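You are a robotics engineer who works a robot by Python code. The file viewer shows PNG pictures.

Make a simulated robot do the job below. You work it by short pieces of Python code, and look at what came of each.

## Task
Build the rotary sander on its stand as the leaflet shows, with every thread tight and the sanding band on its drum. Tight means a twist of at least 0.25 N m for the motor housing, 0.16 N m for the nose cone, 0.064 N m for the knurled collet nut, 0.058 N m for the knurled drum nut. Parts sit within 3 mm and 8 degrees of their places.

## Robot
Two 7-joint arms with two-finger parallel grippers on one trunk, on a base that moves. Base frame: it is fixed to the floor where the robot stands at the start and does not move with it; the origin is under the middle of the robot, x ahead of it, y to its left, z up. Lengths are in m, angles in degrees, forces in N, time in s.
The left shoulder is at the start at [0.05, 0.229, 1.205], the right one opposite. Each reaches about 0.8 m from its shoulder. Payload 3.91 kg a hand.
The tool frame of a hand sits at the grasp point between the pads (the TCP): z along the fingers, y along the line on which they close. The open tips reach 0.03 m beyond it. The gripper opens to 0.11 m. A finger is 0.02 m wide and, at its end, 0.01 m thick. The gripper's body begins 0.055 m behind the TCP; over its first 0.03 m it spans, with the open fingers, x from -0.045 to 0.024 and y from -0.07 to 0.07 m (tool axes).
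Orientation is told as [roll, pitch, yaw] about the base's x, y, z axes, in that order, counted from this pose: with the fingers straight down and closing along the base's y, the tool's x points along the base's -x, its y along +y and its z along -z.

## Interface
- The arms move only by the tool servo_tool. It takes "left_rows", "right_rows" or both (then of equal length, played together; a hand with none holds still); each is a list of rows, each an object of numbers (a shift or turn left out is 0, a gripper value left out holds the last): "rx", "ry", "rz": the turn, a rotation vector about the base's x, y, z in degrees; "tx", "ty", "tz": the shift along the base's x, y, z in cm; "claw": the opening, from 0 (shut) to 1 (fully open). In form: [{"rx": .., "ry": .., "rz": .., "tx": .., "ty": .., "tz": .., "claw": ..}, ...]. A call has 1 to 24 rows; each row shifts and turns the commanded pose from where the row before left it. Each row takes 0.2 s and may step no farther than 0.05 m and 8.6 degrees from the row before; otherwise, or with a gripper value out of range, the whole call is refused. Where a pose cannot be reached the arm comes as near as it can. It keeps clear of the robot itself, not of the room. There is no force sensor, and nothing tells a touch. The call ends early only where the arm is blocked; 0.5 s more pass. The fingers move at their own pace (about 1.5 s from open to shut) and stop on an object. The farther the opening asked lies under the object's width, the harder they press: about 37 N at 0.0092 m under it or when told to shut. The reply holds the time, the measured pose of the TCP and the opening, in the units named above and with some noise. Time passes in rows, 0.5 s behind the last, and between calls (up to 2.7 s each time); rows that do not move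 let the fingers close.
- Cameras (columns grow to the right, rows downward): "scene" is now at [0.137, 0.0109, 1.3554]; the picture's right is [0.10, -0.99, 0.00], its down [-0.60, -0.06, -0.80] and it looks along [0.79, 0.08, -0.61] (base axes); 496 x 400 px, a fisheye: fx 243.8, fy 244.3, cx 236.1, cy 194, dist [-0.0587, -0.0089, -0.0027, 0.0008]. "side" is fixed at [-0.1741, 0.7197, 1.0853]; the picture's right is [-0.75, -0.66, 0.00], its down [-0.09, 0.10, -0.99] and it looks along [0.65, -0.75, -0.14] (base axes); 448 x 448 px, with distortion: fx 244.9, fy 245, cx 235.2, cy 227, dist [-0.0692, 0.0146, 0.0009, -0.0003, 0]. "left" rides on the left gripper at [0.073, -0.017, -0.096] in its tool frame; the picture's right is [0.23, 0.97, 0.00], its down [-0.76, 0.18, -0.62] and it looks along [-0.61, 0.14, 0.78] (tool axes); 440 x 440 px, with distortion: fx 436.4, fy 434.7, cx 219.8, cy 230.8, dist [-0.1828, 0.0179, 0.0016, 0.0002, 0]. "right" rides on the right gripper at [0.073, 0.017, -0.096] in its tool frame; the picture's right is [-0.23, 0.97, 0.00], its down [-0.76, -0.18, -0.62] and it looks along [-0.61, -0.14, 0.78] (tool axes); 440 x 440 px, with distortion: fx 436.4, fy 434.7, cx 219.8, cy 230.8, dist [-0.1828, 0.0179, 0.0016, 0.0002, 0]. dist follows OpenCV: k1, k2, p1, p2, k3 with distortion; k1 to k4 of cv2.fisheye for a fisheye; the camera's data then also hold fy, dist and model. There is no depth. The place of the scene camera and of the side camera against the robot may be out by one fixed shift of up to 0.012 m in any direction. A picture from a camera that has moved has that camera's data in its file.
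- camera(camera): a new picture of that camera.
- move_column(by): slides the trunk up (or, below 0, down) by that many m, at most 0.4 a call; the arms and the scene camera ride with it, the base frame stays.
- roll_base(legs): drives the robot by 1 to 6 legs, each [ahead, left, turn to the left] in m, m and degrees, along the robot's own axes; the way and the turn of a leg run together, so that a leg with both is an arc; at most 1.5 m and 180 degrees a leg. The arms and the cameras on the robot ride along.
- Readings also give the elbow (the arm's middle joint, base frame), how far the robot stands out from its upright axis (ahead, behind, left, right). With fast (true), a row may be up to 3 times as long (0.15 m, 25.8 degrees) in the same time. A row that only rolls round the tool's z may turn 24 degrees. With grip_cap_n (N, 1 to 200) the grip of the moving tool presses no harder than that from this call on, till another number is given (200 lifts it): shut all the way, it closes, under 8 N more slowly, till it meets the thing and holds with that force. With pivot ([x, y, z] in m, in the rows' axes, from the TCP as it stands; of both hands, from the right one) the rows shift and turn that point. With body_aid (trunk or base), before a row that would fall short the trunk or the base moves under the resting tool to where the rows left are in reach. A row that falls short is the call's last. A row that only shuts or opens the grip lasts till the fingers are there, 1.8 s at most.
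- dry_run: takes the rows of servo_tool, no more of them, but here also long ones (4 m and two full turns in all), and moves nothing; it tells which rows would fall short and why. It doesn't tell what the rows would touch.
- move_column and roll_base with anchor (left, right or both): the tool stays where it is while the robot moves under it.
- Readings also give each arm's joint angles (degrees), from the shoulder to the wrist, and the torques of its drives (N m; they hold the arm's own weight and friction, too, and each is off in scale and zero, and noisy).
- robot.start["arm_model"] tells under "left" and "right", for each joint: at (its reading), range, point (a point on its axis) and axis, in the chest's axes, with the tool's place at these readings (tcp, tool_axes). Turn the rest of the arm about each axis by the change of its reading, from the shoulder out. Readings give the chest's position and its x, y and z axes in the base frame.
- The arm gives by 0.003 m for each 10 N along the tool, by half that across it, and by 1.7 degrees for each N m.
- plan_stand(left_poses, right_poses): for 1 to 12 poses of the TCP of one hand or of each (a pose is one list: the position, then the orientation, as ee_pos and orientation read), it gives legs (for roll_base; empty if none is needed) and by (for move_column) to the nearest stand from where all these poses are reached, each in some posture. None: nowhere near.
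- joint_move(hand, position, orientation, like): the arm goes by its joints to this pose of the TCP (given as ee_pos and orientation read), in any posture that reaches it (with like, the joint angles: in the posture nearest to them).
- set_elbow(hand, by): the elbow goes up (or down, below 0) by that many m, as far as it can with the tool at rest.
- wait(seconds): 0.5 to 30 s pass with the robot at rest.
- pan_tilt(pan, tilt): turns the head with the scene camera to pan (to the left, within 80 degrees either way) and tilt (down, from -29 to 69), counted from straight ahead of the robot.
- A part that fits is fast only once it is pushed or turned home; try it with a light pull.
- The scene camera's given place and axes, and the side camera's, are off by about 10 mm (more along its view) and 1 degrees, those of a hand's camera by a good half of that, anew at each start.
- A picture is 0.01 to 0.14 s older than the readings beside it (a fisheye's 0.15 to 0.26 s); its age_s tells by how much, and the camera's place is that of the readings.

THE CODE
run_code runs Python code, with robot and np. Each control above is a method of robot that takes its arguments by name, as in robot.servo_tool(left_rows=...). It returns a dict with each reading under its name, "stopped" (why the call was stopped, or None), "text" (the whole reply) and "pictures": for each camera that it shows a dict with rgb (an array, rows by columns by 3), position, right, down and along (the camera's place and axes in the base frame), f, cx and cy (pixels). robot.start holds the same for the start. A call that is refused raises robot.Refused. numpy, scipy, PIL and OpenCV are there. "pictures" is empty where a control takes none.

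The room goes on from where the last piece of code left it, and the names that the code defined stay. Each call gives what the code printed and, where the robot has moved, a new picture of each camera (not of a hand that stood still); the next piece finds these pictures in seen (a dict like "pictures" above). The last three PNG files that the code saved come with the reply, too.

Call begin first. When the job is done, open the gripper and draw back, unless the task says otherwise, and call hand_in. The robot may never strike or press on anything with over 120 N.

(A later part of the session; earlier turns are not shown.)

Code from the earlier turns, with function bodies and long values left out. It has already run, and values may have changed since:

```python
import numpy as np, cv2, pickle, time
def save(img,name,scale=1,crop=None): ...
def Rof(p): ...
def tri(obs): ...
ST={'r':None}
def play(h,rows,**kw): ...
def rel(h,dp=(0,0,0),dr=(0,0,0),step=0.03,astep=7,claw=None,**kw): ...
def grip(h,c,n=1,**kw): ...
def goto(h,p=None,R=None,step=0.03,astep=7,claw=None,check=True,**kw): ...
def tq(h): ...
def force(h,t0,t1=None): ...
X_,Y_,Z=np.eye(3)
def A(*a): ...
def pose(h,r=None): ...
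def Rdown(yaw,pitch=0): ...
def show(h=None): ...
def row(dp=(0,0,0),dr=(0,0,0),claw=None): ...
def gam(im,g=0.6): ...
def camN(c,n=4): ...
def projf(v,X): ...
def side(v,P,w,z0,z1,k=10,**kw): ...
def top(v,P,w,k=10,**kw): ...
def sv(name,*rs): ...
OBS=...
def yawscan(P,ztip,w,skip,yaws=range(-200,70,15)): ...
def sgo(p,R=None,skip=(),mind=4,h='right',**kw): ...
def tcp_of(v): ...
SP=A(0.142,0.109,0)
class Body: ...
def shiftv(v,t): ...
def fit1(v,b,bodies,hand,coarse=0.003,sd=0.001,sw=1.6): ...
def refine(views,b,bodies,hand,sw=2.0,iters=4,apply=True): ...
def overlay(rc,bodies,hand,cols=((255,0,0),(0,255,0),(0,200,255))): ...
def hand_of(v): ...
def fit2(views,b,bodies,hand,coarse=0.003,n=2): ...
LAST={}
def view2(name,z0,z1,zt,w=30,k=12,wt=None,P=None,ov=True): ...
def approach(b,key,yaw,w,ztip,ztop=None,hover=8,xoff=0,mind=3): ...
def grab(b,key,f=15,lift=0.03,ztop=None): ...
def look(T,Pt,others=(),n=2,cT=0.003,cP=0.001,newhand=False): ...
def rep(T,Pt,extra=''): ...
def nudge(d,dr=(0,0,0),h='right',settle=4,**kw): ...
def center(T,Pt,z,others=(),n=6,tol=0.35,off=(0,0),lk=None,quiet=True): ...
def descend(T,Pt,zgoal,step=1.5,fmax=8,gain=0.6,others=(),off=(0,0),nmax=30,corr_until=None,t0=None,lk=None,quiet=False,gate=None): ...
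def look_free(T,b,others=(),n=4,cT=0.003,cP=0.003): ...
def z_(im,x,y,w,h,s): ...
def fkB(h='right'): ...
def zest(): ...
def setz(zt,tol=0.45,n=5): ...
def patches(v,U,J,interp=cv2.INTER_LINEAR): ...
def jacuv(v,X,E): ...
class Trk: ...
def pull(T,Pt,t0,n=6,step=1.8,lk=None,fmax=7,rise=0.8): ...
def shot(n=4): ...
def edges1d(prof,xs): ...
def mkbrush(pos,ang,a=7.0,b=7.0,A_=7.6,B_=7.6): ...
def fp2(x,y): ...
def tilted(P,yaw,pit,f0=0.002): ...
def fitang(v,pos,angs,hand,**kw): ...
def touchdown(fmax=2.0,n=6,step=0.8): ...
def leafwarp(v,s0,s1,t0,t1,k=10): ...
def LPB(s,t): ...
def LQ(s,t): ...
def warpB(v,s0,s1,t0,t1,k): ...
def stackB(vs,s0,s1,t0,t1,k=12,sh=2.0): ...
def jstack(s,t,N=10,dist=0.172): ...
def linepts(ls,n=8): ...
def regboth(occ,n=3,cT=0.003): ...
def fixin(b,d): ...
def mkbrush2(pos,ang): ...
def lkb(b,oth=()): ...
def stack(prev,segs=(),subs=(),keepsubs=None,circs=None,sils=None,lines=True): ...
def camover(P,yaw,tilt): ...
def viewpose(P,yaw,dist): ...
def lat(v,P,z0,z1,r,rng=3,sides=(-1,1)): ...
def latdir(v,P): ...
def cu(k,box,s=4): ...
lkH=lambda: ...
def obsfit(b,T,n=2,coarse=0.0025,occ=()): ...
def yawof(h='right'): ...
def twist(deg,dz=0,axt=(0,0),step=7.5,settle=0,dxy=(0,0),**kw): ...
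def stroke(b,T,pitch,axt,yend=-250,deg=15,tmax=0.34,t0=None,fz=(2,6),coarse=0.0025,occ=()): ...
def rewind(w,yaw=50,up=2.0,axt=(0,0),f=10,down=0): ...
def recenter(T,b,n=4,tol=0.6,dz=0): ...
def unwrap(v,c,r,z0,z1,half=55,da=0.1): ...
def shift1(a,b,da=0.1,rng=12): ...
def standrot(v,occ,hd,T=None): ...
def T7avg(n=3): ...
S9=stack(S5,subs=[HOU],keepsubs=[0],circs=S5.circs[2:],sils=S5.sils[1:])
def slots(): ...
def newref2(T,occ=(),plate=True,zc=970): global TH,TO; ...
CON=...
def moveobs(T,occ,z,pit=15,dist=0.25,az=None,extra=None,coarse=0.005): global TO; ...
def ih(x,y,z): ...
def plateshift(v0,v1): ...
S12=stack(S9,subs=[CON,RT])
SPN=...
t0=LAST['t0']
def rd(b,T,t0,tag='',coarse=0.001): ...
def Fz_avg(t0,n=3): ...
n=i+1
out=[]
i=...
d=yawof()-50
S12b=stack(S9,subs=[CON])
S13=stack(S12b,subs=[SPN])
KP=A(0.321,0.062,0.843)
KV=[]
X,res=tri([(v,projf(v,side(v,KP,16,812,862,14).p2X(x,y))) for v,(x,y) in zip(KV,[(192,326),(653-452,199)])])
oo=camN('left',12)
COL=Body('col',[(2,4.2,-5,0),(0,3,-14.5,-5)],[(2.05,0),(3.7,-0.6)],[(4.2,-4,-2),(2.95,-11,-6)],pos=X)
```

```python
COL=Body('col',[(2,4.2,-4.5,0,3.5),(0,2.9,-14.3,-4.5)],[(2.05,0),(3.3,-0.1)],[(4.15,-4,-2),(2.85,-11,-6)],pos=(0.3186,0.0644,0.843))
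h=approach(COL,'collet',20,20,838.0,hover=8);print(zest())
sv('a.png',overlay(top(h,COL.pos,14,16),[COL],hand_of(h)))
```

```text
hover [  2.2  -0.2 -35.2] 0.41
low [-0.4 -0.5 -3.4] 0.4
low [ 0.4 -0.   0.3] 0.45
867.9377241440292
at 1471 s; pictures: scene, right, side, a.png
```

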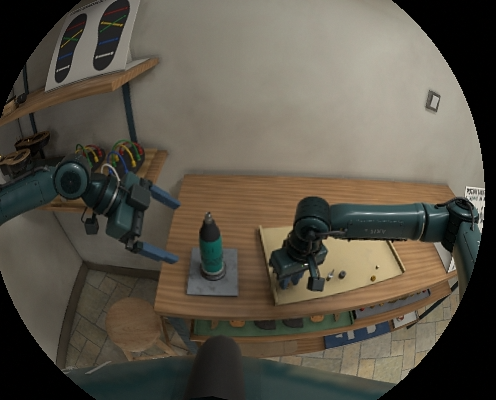

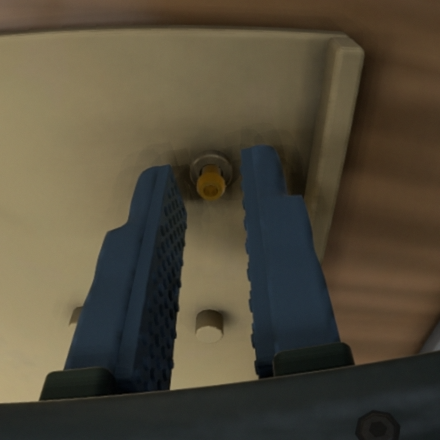

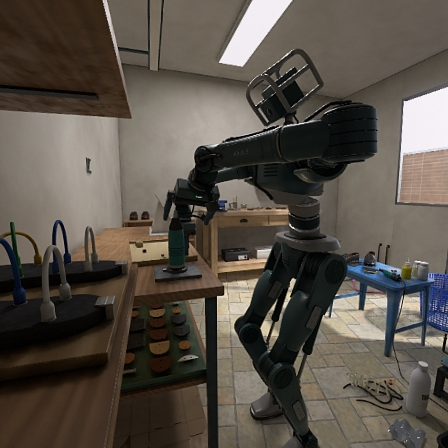

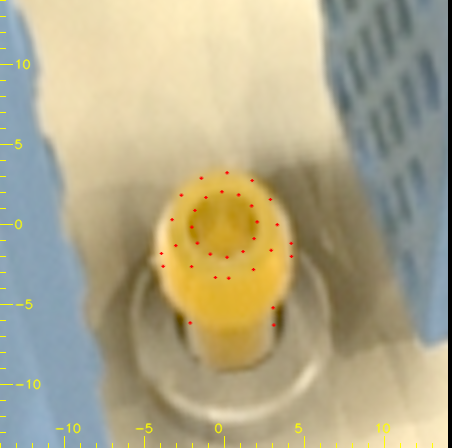

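```python
grip('right',13/110,grip_cap_n=10)
grab(COL,'collet',f=10,lift=0.03)
oo=camN('left',10);sv('a.png',side(oo,COL.pos,25,845,900,12))
```

```text
width 0.0079
in tool [-0.36  0.14 24.66] 0.47
width 0.0079
at 1475 s; pictures: scene, right, side, pk.png, a.png
```

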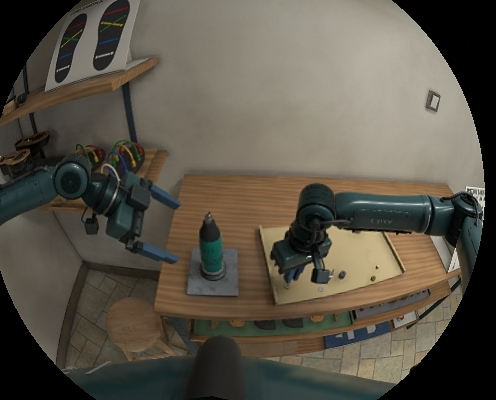

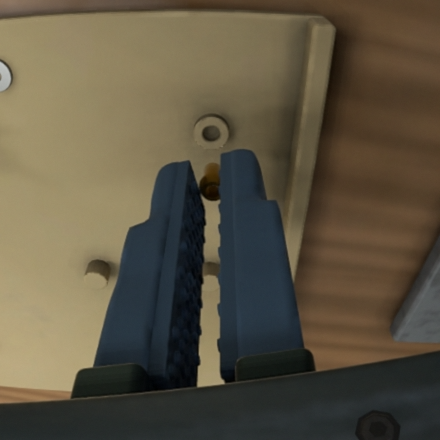

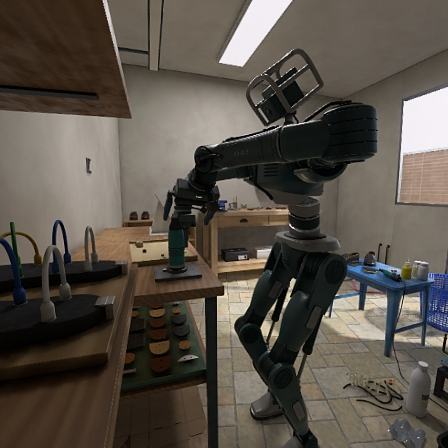

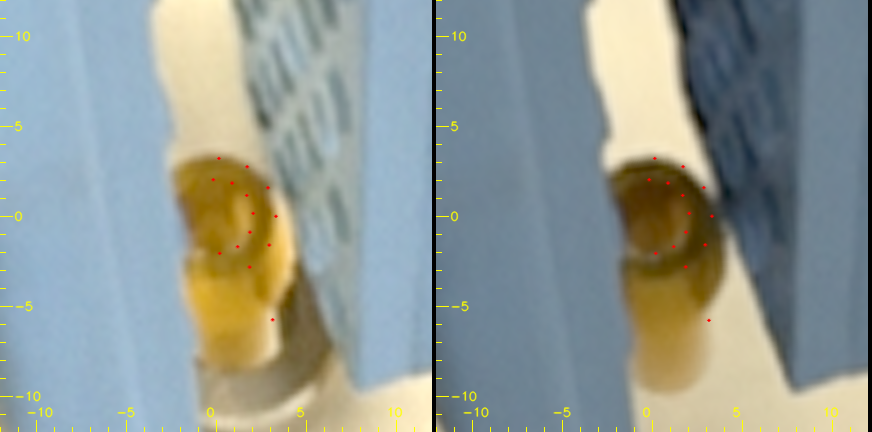

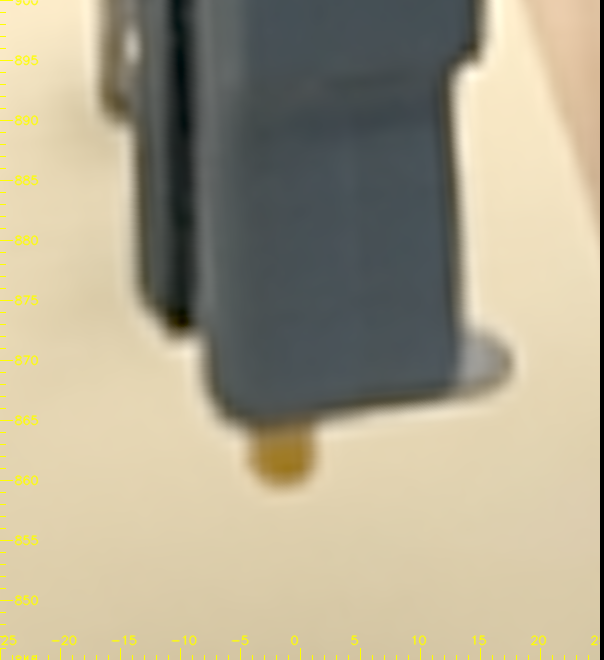

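```python
goto('right',A(0.30,0.08,1.085),Rdown(10),step=0.03)
moveobs(S13,[],1025,pit=5,dist=0.2)
goto('right',A(SP[0],SP[1],1.085),Rdown(-30),step=0.02);nudge(-Z*0.006)
oa=camN('left',8);oa=shiftv(oa,LAST['opos']-oa['position']);show()
goto('right',A(SP[0],SP[1],1.08),Rdown(50),step=0.02);nudge((0,0,0))
o,h=regboth([COL],n=8,cT=0.004);print((COL.pos-SP)*1000,h['reg'],o['reg']);LAST['bodies']=[S13,COL]
sv('b.png',side(oa,SP,14,1018,1058,20),side(o,SP,14,1018,1058,20))
view2('a.png',1015,1060,COL.pos[2]*1000-8,w=16,k=18,wt=16)
```

```text
(array([-0.28,  1.73,  0.25]), 0.28, 0.48)
426
left [  59.2   82.5 1027.6] [ 14.  -44.1 -94. ] w 0.1093 q [ 79  63 -86 121  99 -44 -38] el [-0.32 -0.13  1.17]
right [ 141.6  112.2 1077.6] [  0.   -0.3 -30. ] w 0.0079 q [ 98   7 -88  83 -83  94 -74] el [0.43 0.02 1.24]
[   1.2004   -3.6119 1054.7951] (array([-0.37, -0.4 , -0.3 ]), 1098, np.float64(0.86)) (array([ 0.01, -0.02,  0.03]), 426, np.float64(0.97))
at 1486 s; pictures: scene, right, left, side, b.png, a.png
```

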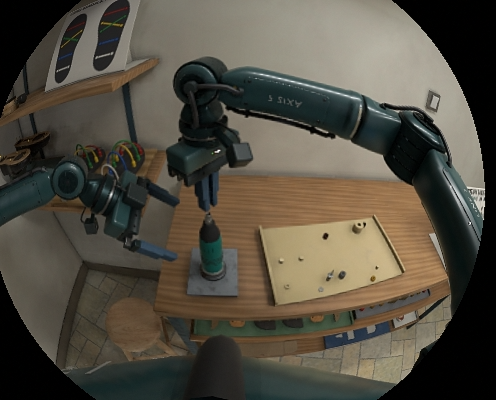

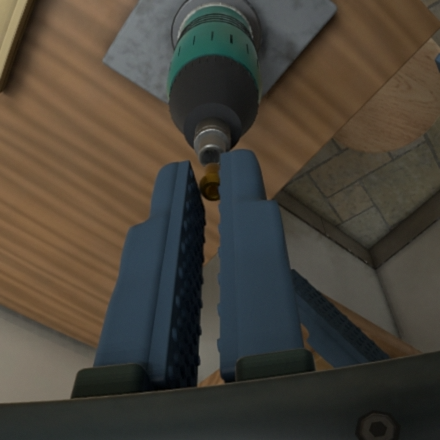

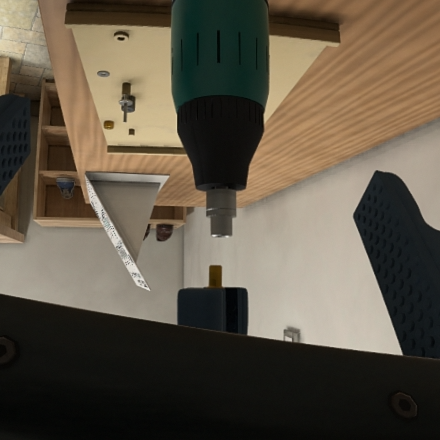

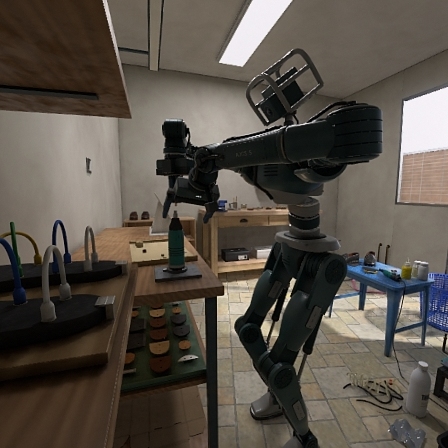

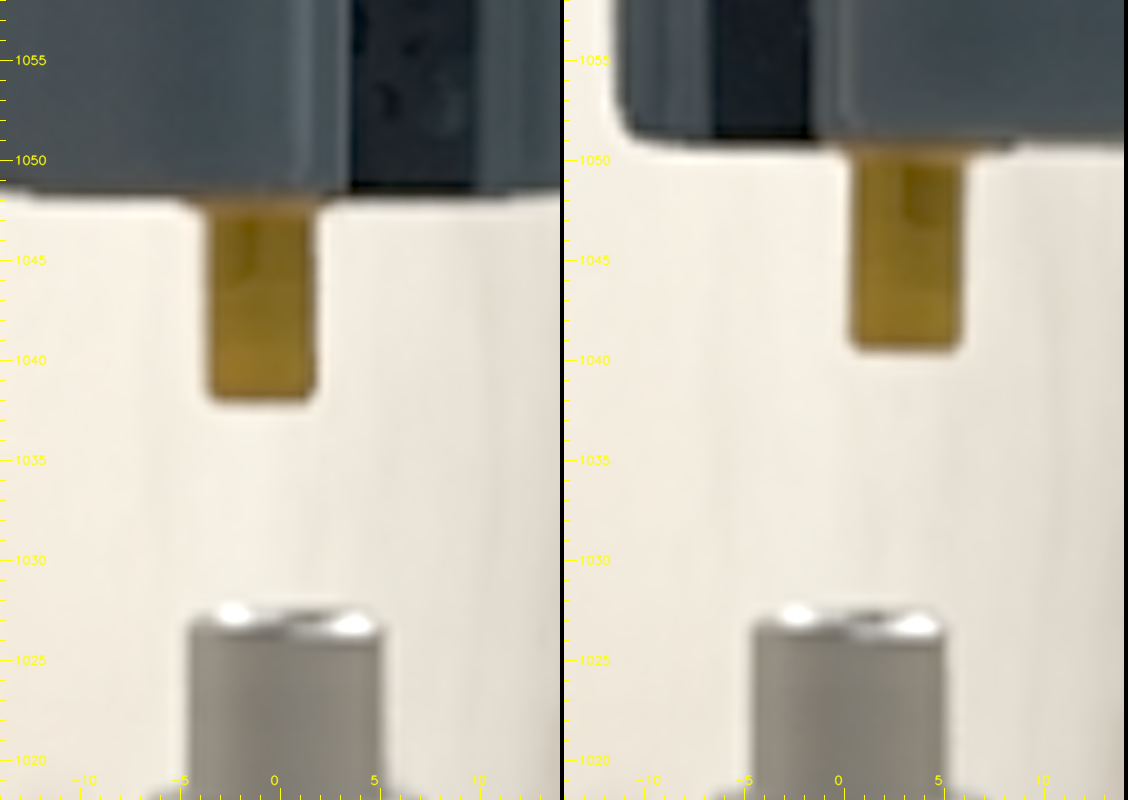

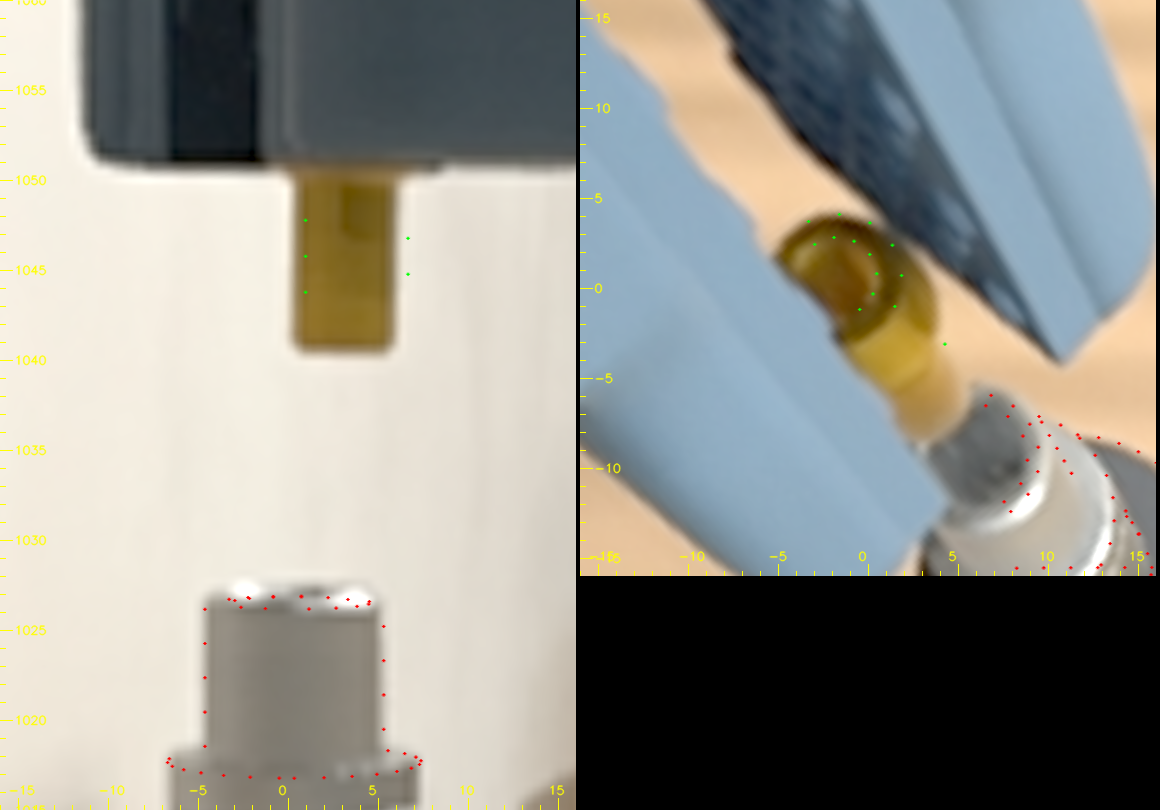

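```python
COL.circs=np.array([(2.05,0),(3.3,-0.1),(2.65,-14.4)]);COL.sils=np.array([(2.8,-13.8,-5.2)]);COL.segs=[(2,4.2,-4.5,0,3.5),(0,2.8,-14.4,-4.5)]
look(S13,COL,n=5,cT=0.002,cP=0.0012,newhand=True);rep(S13,COL)
p,R=tcp_of(LAST['h']);print('in tool',np.round(R.T@(COL.pos-p)*1000,2))
off=tuple((SPN.pos-SP)[:2]*1000);print(off)
center(S13,COL,1045,off=off,tol=0.5)
view2('a.png',1015,1050,COL.pos[2]*1000-12,w=14,k=20,wt=14)
```

```text
d=(+1.08,-3.20) z=1054.70 res=0.3 q=[0.4, 0.84] reg=0.86,0.97 sl=(-0.1,0.4,-0.2) 
in tool [-0.74 -0.1  24.83]
(np.float64(-0.23174642026854708), np.float64(-0.39534887049273715))
d=(-1.00,-1.03) z=1044.19 res=0.19 q=[0.34, 0.77] reg=0.87,0.96 sl=(-0.2,1.0,-0.6) centred in 5
at 1493 s; pictures: scene, right, side, a.png
```

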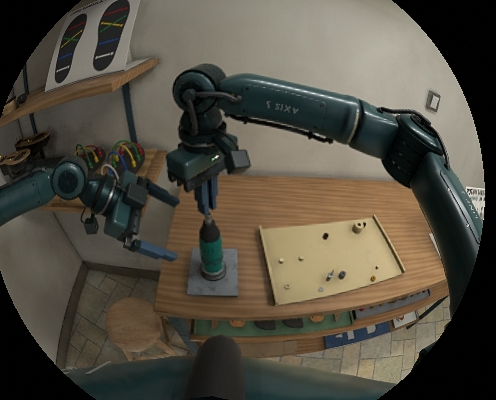

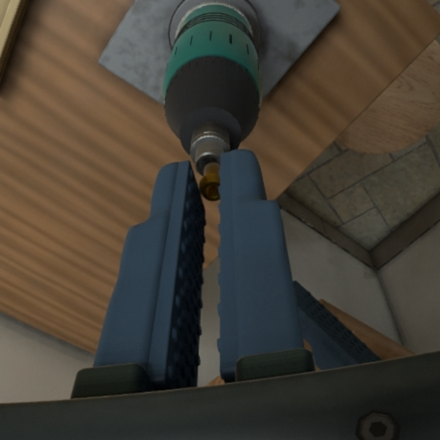

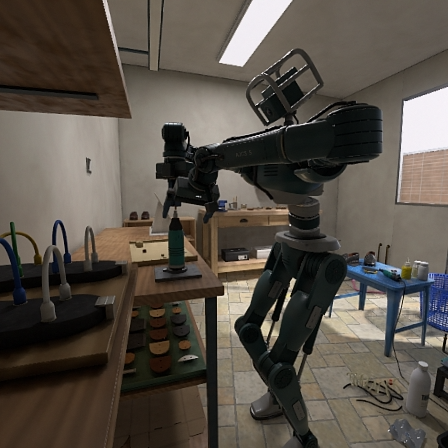

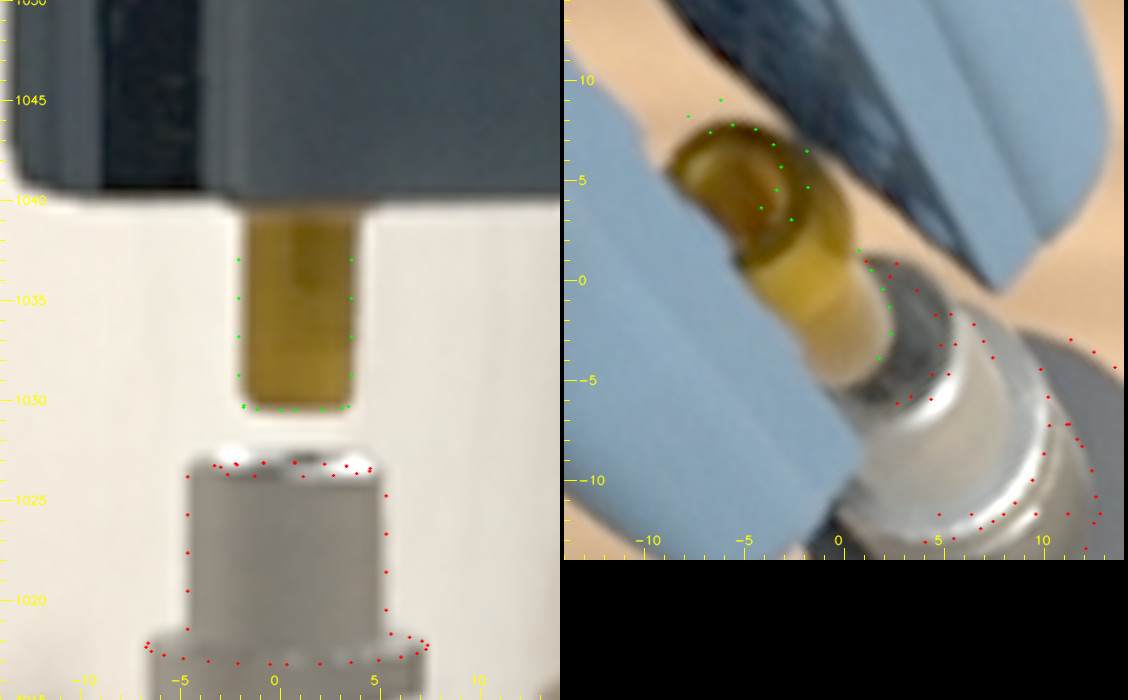

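```python
src='''
def look2(T,Pt,others=(),n=2,cT=0.002,cP=0.0012):
    """part fixed in the hand (ray from the hand camera) + side view fit"""
    o,h=regboth([Pt]+list(others),n=n,cT=cT);bodies=[T,Pt]+list(others);Ph=Pt.pos.copy()
    t,rms,q,H=fit1(o,Pt,bodies,LAST['hd'],coarse=cP,sd=0.0003)
    if not np.isfinite(rms) or q<0.12: t=np.zeros(3);q=0
    c=Pt.pos+Z*np.mean(np.r_[Pt.circs[:,1],Pt.sils[:,1:].ravel()])/1000
    a=c-h['position'];a/=np.linalg.norm(a);b=c-o['position'];b/=np.linalg.norm(b)
    Ma=np.eye(3)-np.outer(a,a)+0.05*np.outer(a,a);Mb=(np.eye(3)-np.outer(b,b))*2
    D=np.linalg.solve(Ma+Mb,Mb@t);Pt.pos=Pt.pos+D;Pt.slip=D*1000;Pt.res=round(float(np.linalg.norm((np.eye(3)-np.outer(a,a))@D))*1000,2);Pt.q=[round(q,2)]
    LAST['bodies']=bodies
'''
open('lib16.py','w').write(src);exec(src)
lk=lambda c=0.002:look2(S13,COL,cT=c)
lk();rep(S13,COL)
center(S13,COL,1044,off=off,tol=0.45,lk=lk)
descend(S13,COL,1028,step=1.0,fmax=3,off=off,gate=(1039.5,1045,0.55),nmax=34,lk=lk);t0=LAST['t0']
view2('a.png',1015,1050,COL.pos[2]*1000-4,w=14,k=20,wt=14)
```

```text
d=(-1.13,-1.36) z=1044.05 res=0.25 q=[0.77] reg=0.87,0.96 sl=(-0.3,0.6,-0.7) 
d=(-0.39,-0.77) z=1044.01 res=0.17 q=[0.76] reg=0.88,0.96 sl=(-0.1,0.2,0.0) centred in 4
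d=(-0.49,-0.84) z=1043.07 res=0.3 q=[0.79] reg=0.88,0.96 sl=(-0.2,0.4,-0.1) F=[-0. -0. -0.] lag=0.1
d=(-0.42,-0.22) z=1042.74 res=0.38 q=[0.83] reg=0.89,0.97 sl=(-0.1,0.4,0.0) F=[-0.7  0.4 -0.5] lag=0.7
d=(+0.82,-0.19) z=1041.55 res=0.24 q=[0.77] reg=0.86,0.94 sl=(-0.3,0.6,-0.7) F=[ 0.9  0.4 -0.1] lag=0.5
d=(-0.52,-0.27) z=1041.67 res=0.32 q=[0.66] reg=0.89,0.95 sl=(-0.2,0.4,-0.2) F=[-0.9  0.5  0. ] lag=0.5
d=(-0.13,-0.24) z=1041.49 res=0.56 q=[0.65] reg=0.88,0.96 sl=(0.1,0.2,0.9) F=[ 0.1  0.2 -0.3] lag=1.3
d=(+0.18,+0.03) z=1036.28 res=0.75 q=[0.88] reg=0.87,0.95 sl=(-0.7,0.6,-2.9) F=[ 1.1 -0.2  0.3] lag=0.0
d=(-1.46,-1.11) z=1032.54 res=1.93 q=[0.29] reg=0.88,0.94 sl=(-1.2,0.7,-5.5) F=[-0.3  0.3  0. ] lag=0.0
d=(-0.47,+0.03) z=1036.65 res=0.21 q=[0.96] reg=0.88,0.95 sl=(-0.4,0.4,-1.3) F=[ 0.6  0.6 -0.4] lag=5.1
contact
at 1506 s; pictures: scene, right, side, a.png
```

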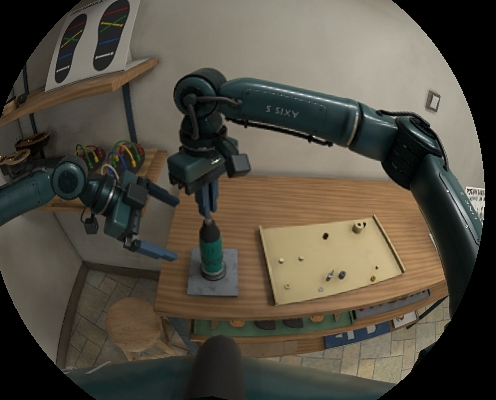

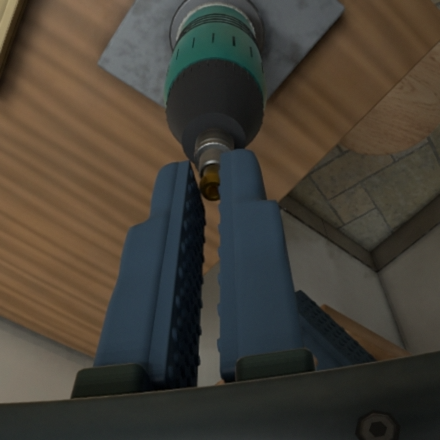

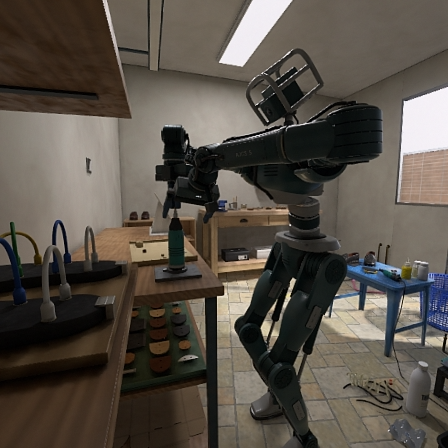

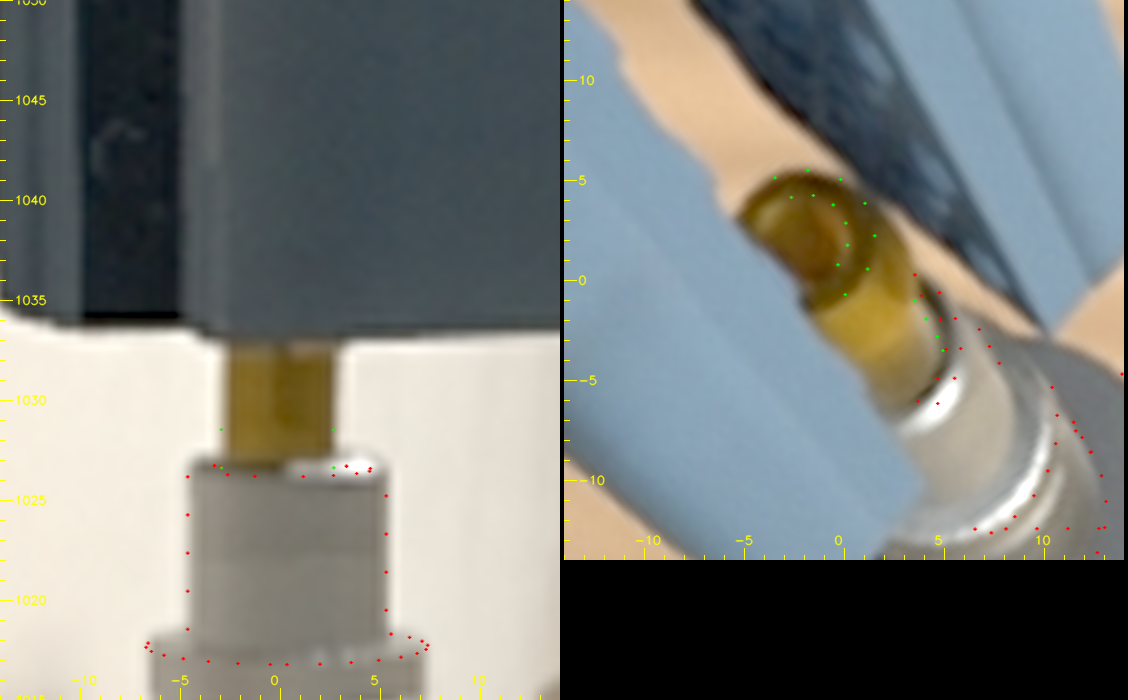

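```python
def pushdown(t0,n,step=1.0,fmax=4,T=None,b=None,off=(0,0),gain=0.5):
    for i in range(n):
        e=np.zeros(3)
        if b is not None:
            regboth([b],n=2,cT=0.002);e=(SP+A(off[0],off[1],0)/1000-b.pos)*[1,1,0]*gain;e*=min(1,0.0006/max(1e-9,np.linalg.norm(e)))
        nudge(e-Z*step/1000,settle=2);F=-force('right',t0)
        print(f'{i} tcpz={pose("right")[0][2]*1000:.1f} F={np.round(F[:3],1)}',np.round((b.pos-SP)*1000,1) if b is not None else '')
        if F[2]>fmax: return True
    return False
pushdown(t0,11,1.0,4,b=COL,off=off)
o=camN('left',6);o=shiftv(o,LAST['opos']-o['position']);sv('a.png',side(o,SP,14,1012,1045,22))
```

```text
0 tcpz=1061.3 F=[-0.9  0.7 -0.2] [  -0.1   -0.4 1037.9]
1 tcpz=1060.9 F=[-0.4  0.7  0.2] [  -0.3   -0.5 1035.8]
2 tcpz=1061.0 F=[ 0.6  0.4 -0.1] [  -0.    -0.6 1035.3]
3 tcpz=1059.9 F=[-0.7  0.8 -0.1] [   0.    -0.6 1035.2]
4 tcpz=1058.6 F=[0.9 1.  0.4] [  -0.1   -0.8 1034.1]
5 tcpz=1057.5 F=[-0.3  0.1  2. ] [   0.1    0.4 1033.2]
6 tcpz=1057.3 F=[-0.7  1.   3.4] [  -0.2   -0.7 1032.9]
7 tcpz=1056.6 F=[-0.7  1.2  4.4] [  -0.1   -0.8 1032.9]
at 1512 s; pictures: scene, right, side, a.png
```

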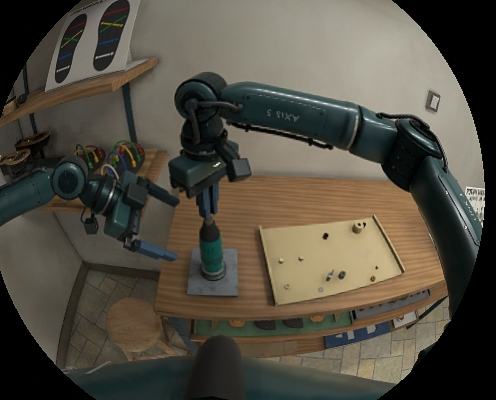

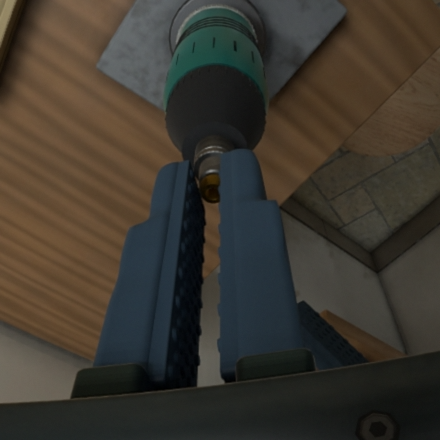

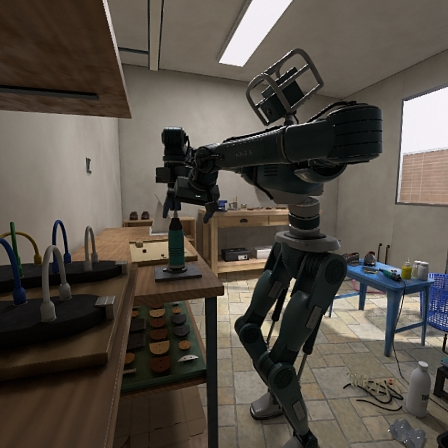

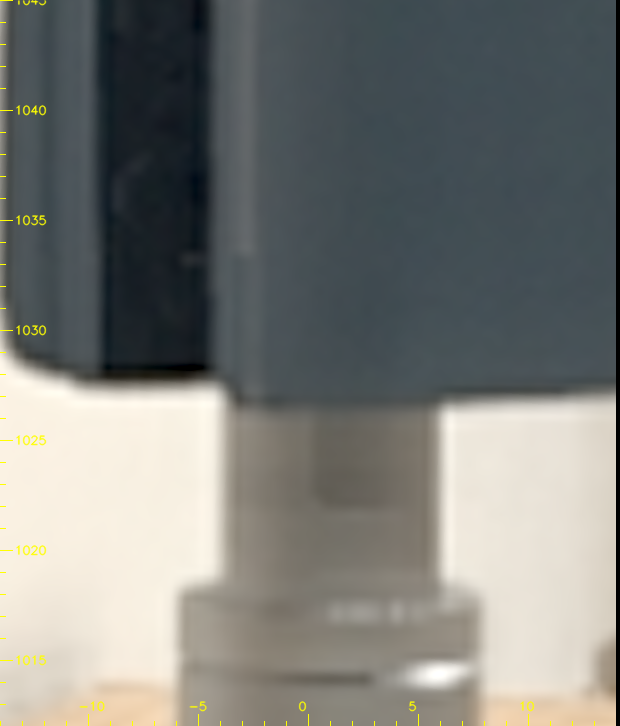

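```python
nudge(Z*0.0015,settle=1);grip('right',22/110);rel('right',Z*0.015,step=0.005);nudge((0,0,0))
COL.inhand=None
o,h=regboth([],n=6)
sv('a.png',side(o,SP,14,1012,1045,22),top(h,SP+Z*1.031,14,22))
```

```text
at 1515 s; pictures: scene, right, side, a.png
```

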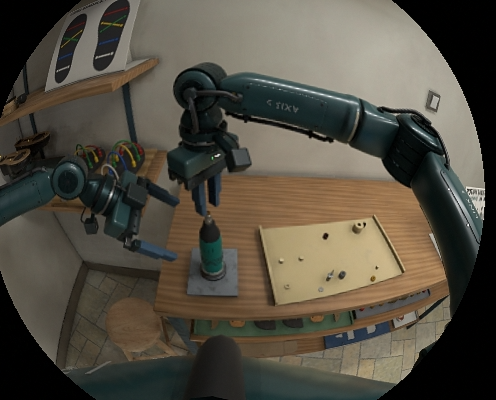

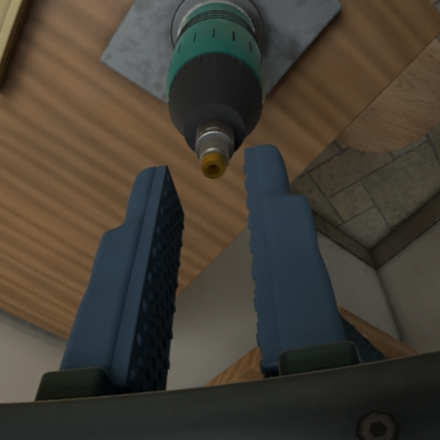

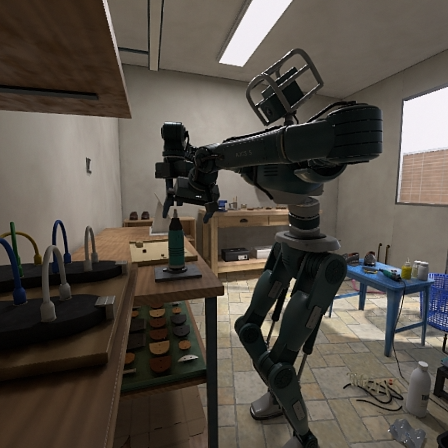

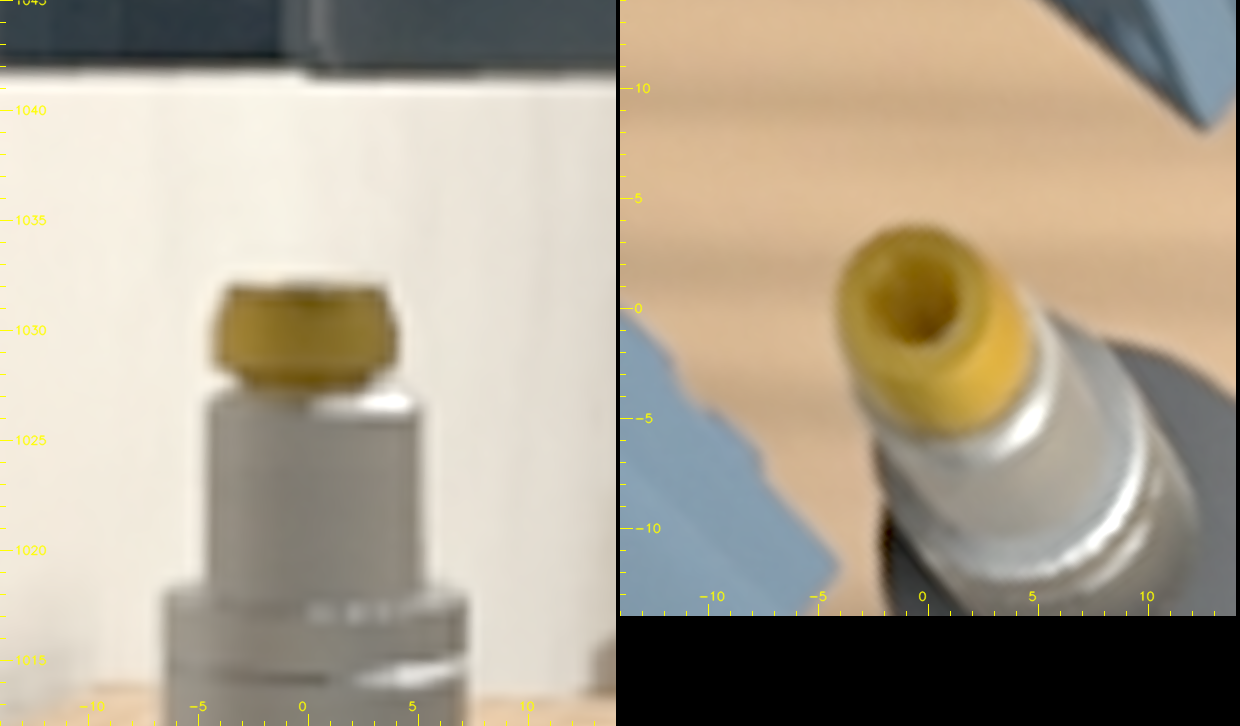

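```python
grip('right',0.0,grip_cap_n=20);nudge(-Z*0.006);t0=tq('right')
pushdown(t0,16,1.2,14)
o=camN('left',6);o=shiftv(o,LAST['opos']-o['position']);a=side(o,SP,14,1012,1045,20)
rel('right',Z*0.022,step=0.005);grip('right',26/110);nudge((0,0,0))
o,h=regboth([],n=6)
sv('a.png',a,side(o,SP,14,1012,1045,20))
```

```text
0 tcpz=1063.0 F=[-0.6  1.2  0.4] 
1 tcpz=1063.3 F=[-0.8  1.1  0.3] 
2 tcpz=1062.5 F=[0.3 0.4 2. ] 
3 tcpz=1062.5 F=[0.4 0.2 3.5] 
4 tcpz=1062.5 F=[-0.3  0.9  4. ] 
5 tcpz=1062.4 F=[0.3 0.6 7.1] 
6 tcpz=1062.0 F=[0.7 0.8 8.5] 
7 tcpz=1062.0 F=[-0.6  1.2 10.2] 
8 tcpz=1062.1 F=[ 2.2 -0.4 11.5] 
9 tcpz=1062.1 F=[-0.5  1.1 13.4] 
10 tcpz=1062.1 F=[-0.4  0.9 14.9]
at 1529 s; pictures: scene, right, side, a.png
```

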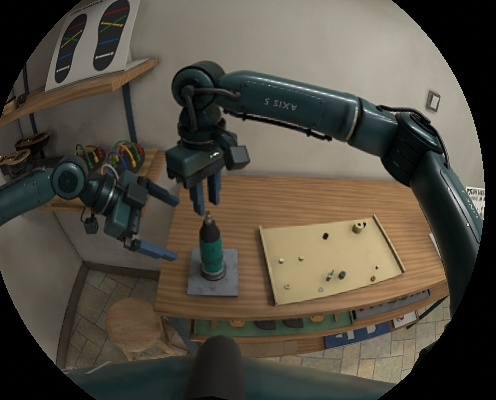

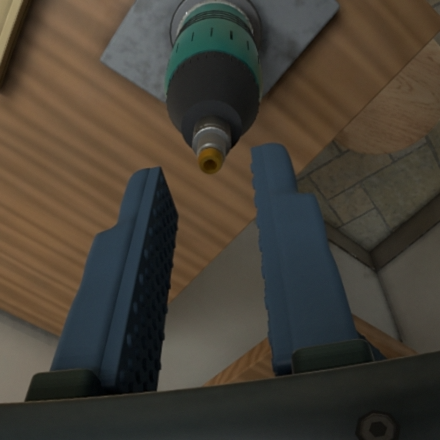

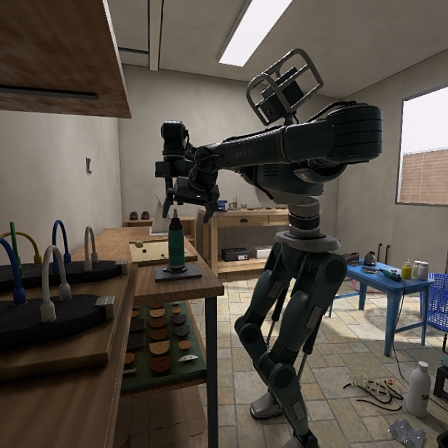

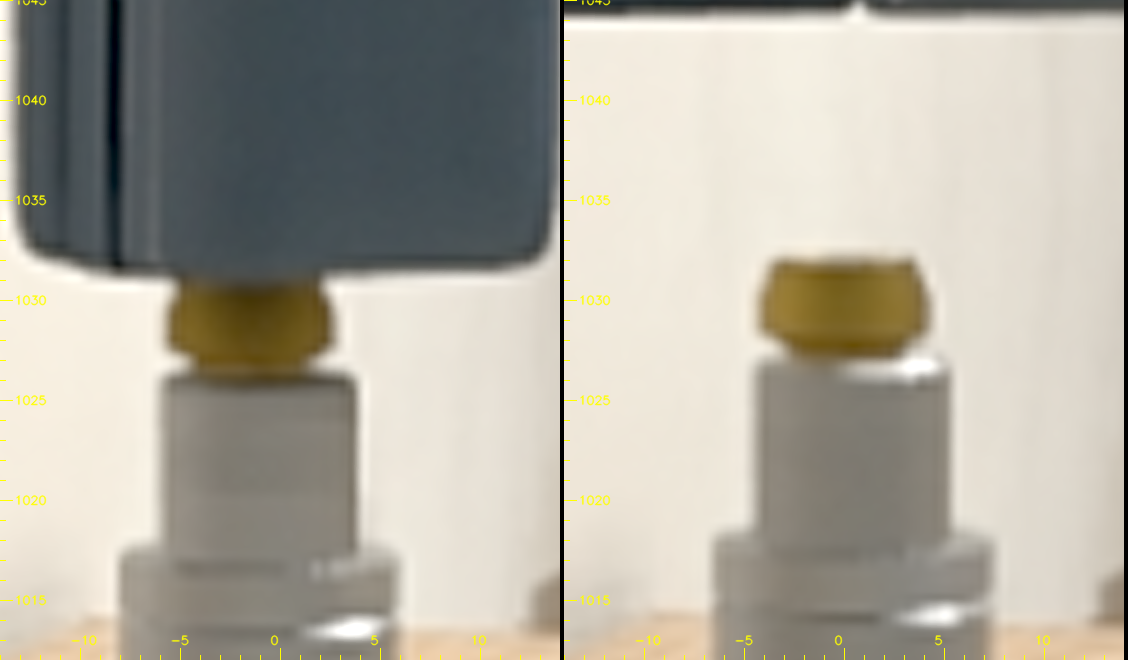

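```python
COL.pos=SP+A(-0.3,0.0,1032.2)/1000
def gotopart(b,inh,n=3,tol=0.5):
    for i in range(n):
        regboth([],n=2);h=LAST['h'];e=b.pos-(h['position']+Rof(h)@inh);print('e',np.round(e*1000,2))
        if i>0 and np.linalg.norm(e[:2])<tol/1000 and abs(e[2])<0.0007: break
        if i<n-1: nudge(e*(1 if i==0 else 0.7))
gotopart(COL,ih(-0.3,0,26.2),n=5)
t0=tq('right');grip('right',0.0,grip_cap_n=12);print(ST['r']['right_gripper_width'])
out=[]
for i in range(4):
    nudge(Z*0.001,settle=1);out.append(round(Fz_avg(t0,2)[2],1))
print(out)
o=camN('left',6);o=shiftv(o,LAST['opos']-o['position']);a=side(o,SP,14,998,1040,18)
out=[]
for i in range(5):
    nudge(-Z*0.001,settle=1);out.append(round(Fz_avg(t0,2)[2],1))
    if out[-1]>2: break
print(out)
grip('right',26/110);rel('right',Z*0.018,step=0.005);nudge((0,0,0))
o,h=regboth([],n=6)
sv('a.png',a,side(o,SP,14,998,1040,18))
```

```text
e [  0.94   0.67 -14.45]
e [-2.    0.31 -0.69]
e [-0.68  0.19 -0.42]
e [0.4  0.27 0.47]
0.0072
[np.float64(0.1), np.float64(0.2), np.float64(0.1), np.float64(0.2)]
[np.float64(0.2), np.float64(0.4), np.float64(-0.0), np.float64(0.2), np.float64(0.8)]
at 1547 s; pictures: scene, side, a.png
```

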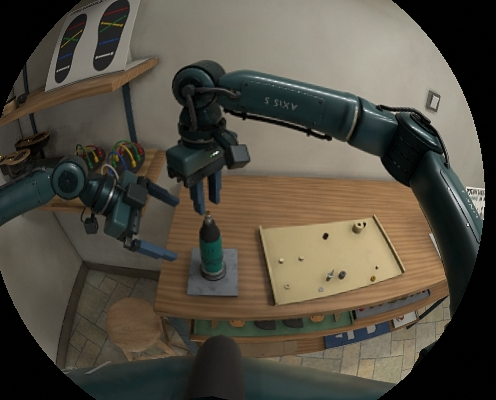

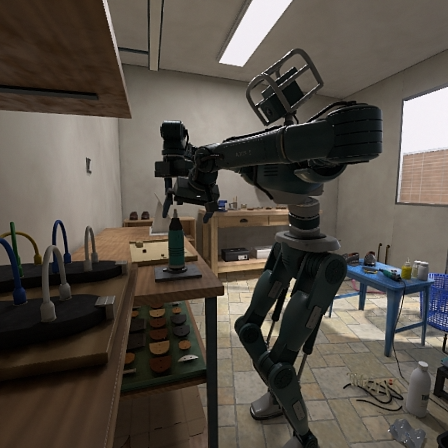

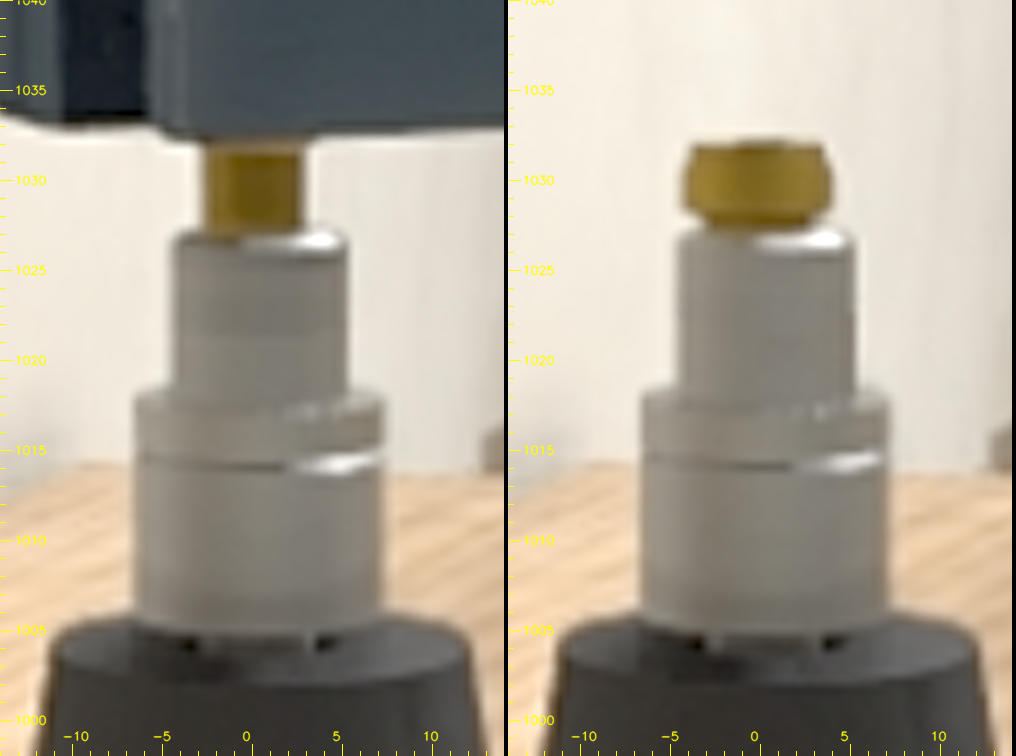

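```python
COL=Body('col',[(2,4.2,-4.5,0,3.6),(0,2.8,-14.4,-4.5)],[(1.9,0),(3.6,-0.1)],[(4.15,-3.6,-1.6)],pos=SP+A(-0.3,0,1032.2)/1000)
S14=stack(S13,subs=[COL]);LAST['bodies']=[S14];newref2(S14,zc=1015)
rel('right',Z*0.015);goto('right',A(0.30,0.09,1.07),Rdown(10),step=0.03)
QP=A(0.4698,0.0802,0.84);QV=[]
for yaw in(-75,15):
    p,R=viewpose(QP,yaw,0.19);print(p)
    sgo(p,R,step=0.03);nudge((0,0,0));QV.append(camN('right',5))
sv('b.png',*[side(v,QP,16,812,862,14) for v in QV]);save(gam(QV[1]['rgb']),'a.png',2)
yawscan(QP,0.835,0.026,['cnut'])
```

```text
1192 466 [ 0.001  -0.0023 -0.0012]
[0.4354 0.0767 0.9134]
[0.4733 0.0458 0.9134]
[(-200, 0.0, 'mandrel'), (-185, 0.0, 'mandrel'), (-170, 0.0, 'mandrel'), (-155, 0.0, 'mandrel'), (-140, 2.8, 'mandrel'), (-125, 10.8, 'mandrel'), (-110, 16.6, 'mandrel'), (-95, 20.5, 'mandrel'), (-80, 22.9, 'mandrel'), (-65, 19.0, 'mandrel'), (-50, 14.5, 'mandrel'), (-35, 7.8, 'mandrel'), (-20, 0.0, 'mandrel'), (-5, 0.0, 'mandrel'), (10, 0.0, 'mandrel'), (25, 0.0, 'mandrel'), (40, 2.8, 'mandrel'), (55, 10.8, 'mandrel')]
at 1558 s; pictures: scene, right, side, b.png, a.png
```

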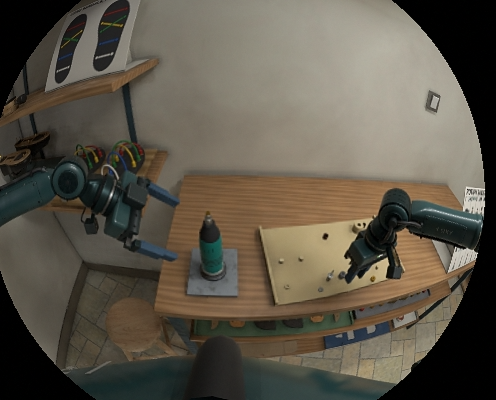

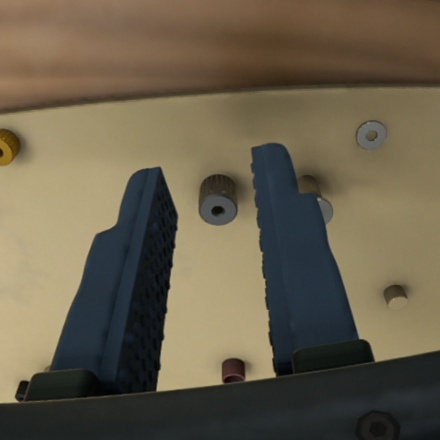

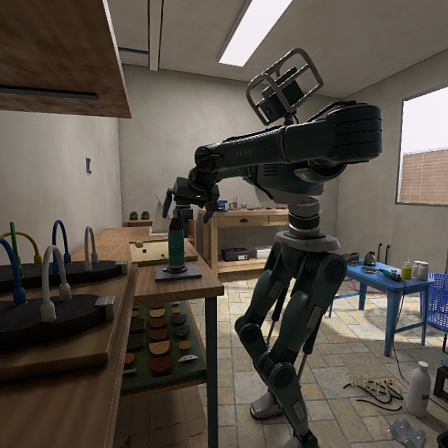

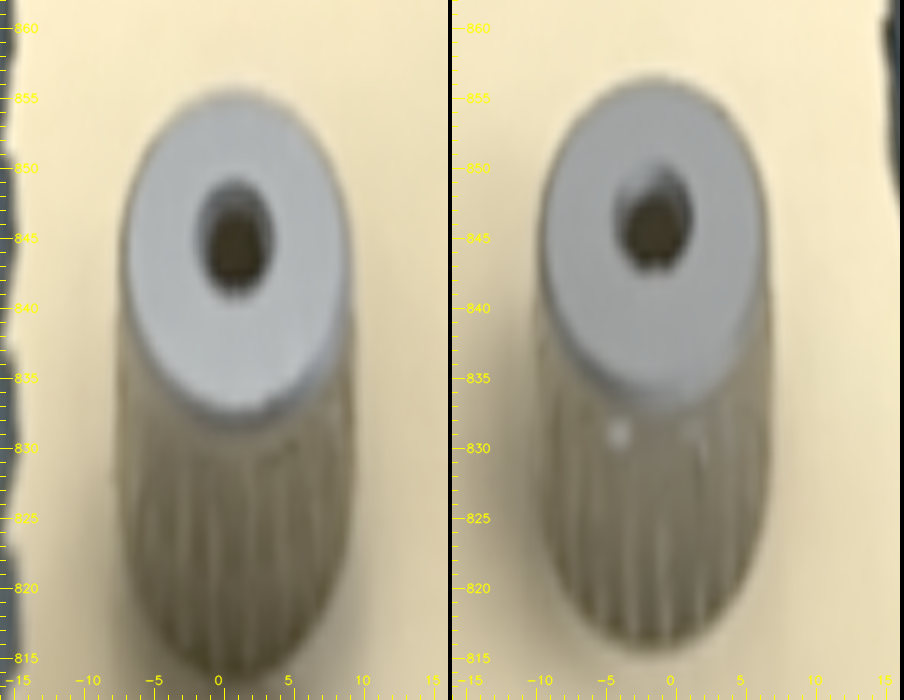

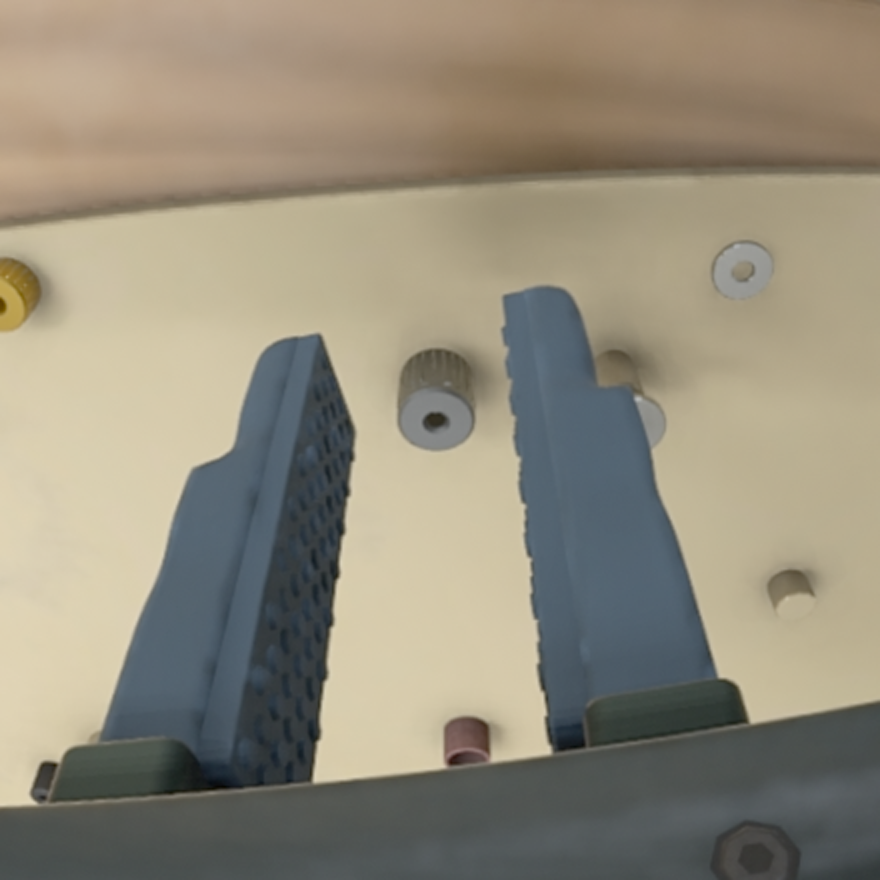

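```python
X,res=tri([(v,projf(v,side(v,QP,16,812,862,14).p2X(x,y))) for v,(x,y) in zip(QV,[(236,239),(653-452,218)])]);print(X,res)
CN=Body('cn',[(2.5,8.5,-16.3,0)],[(2.75,0),(7.85,0),(8.4,-16.2)],[(8.5,-15.5,-2)],pos=X)
fit2(QV,CN,[CN],None,coarse=0.001);print(CN.pos,CN.res,CN.q);refine(QV,CN,[CN],None)
sv('a.png',*[overlay(side(v,CN.pos,14,812,860,12),[CN],None) for v in QV])
```

```text
[0.4681 0.0794 0.8475] [[0.1, 0.1], [0.1, -0.1]]
[0.4682 0.0794 0.8476] 0.0 [0.58, 0.5]
cn circs [[2.7, 0.04], [7.68, 0.06], [8.36, -16.65]] sils [[8.4, -15.5, -2.0]] q [np.float64(0.83), np.float64(0.65), np.float64(0.79), np.float64(0.76)]
at 1558 s; pictures: a.png
```

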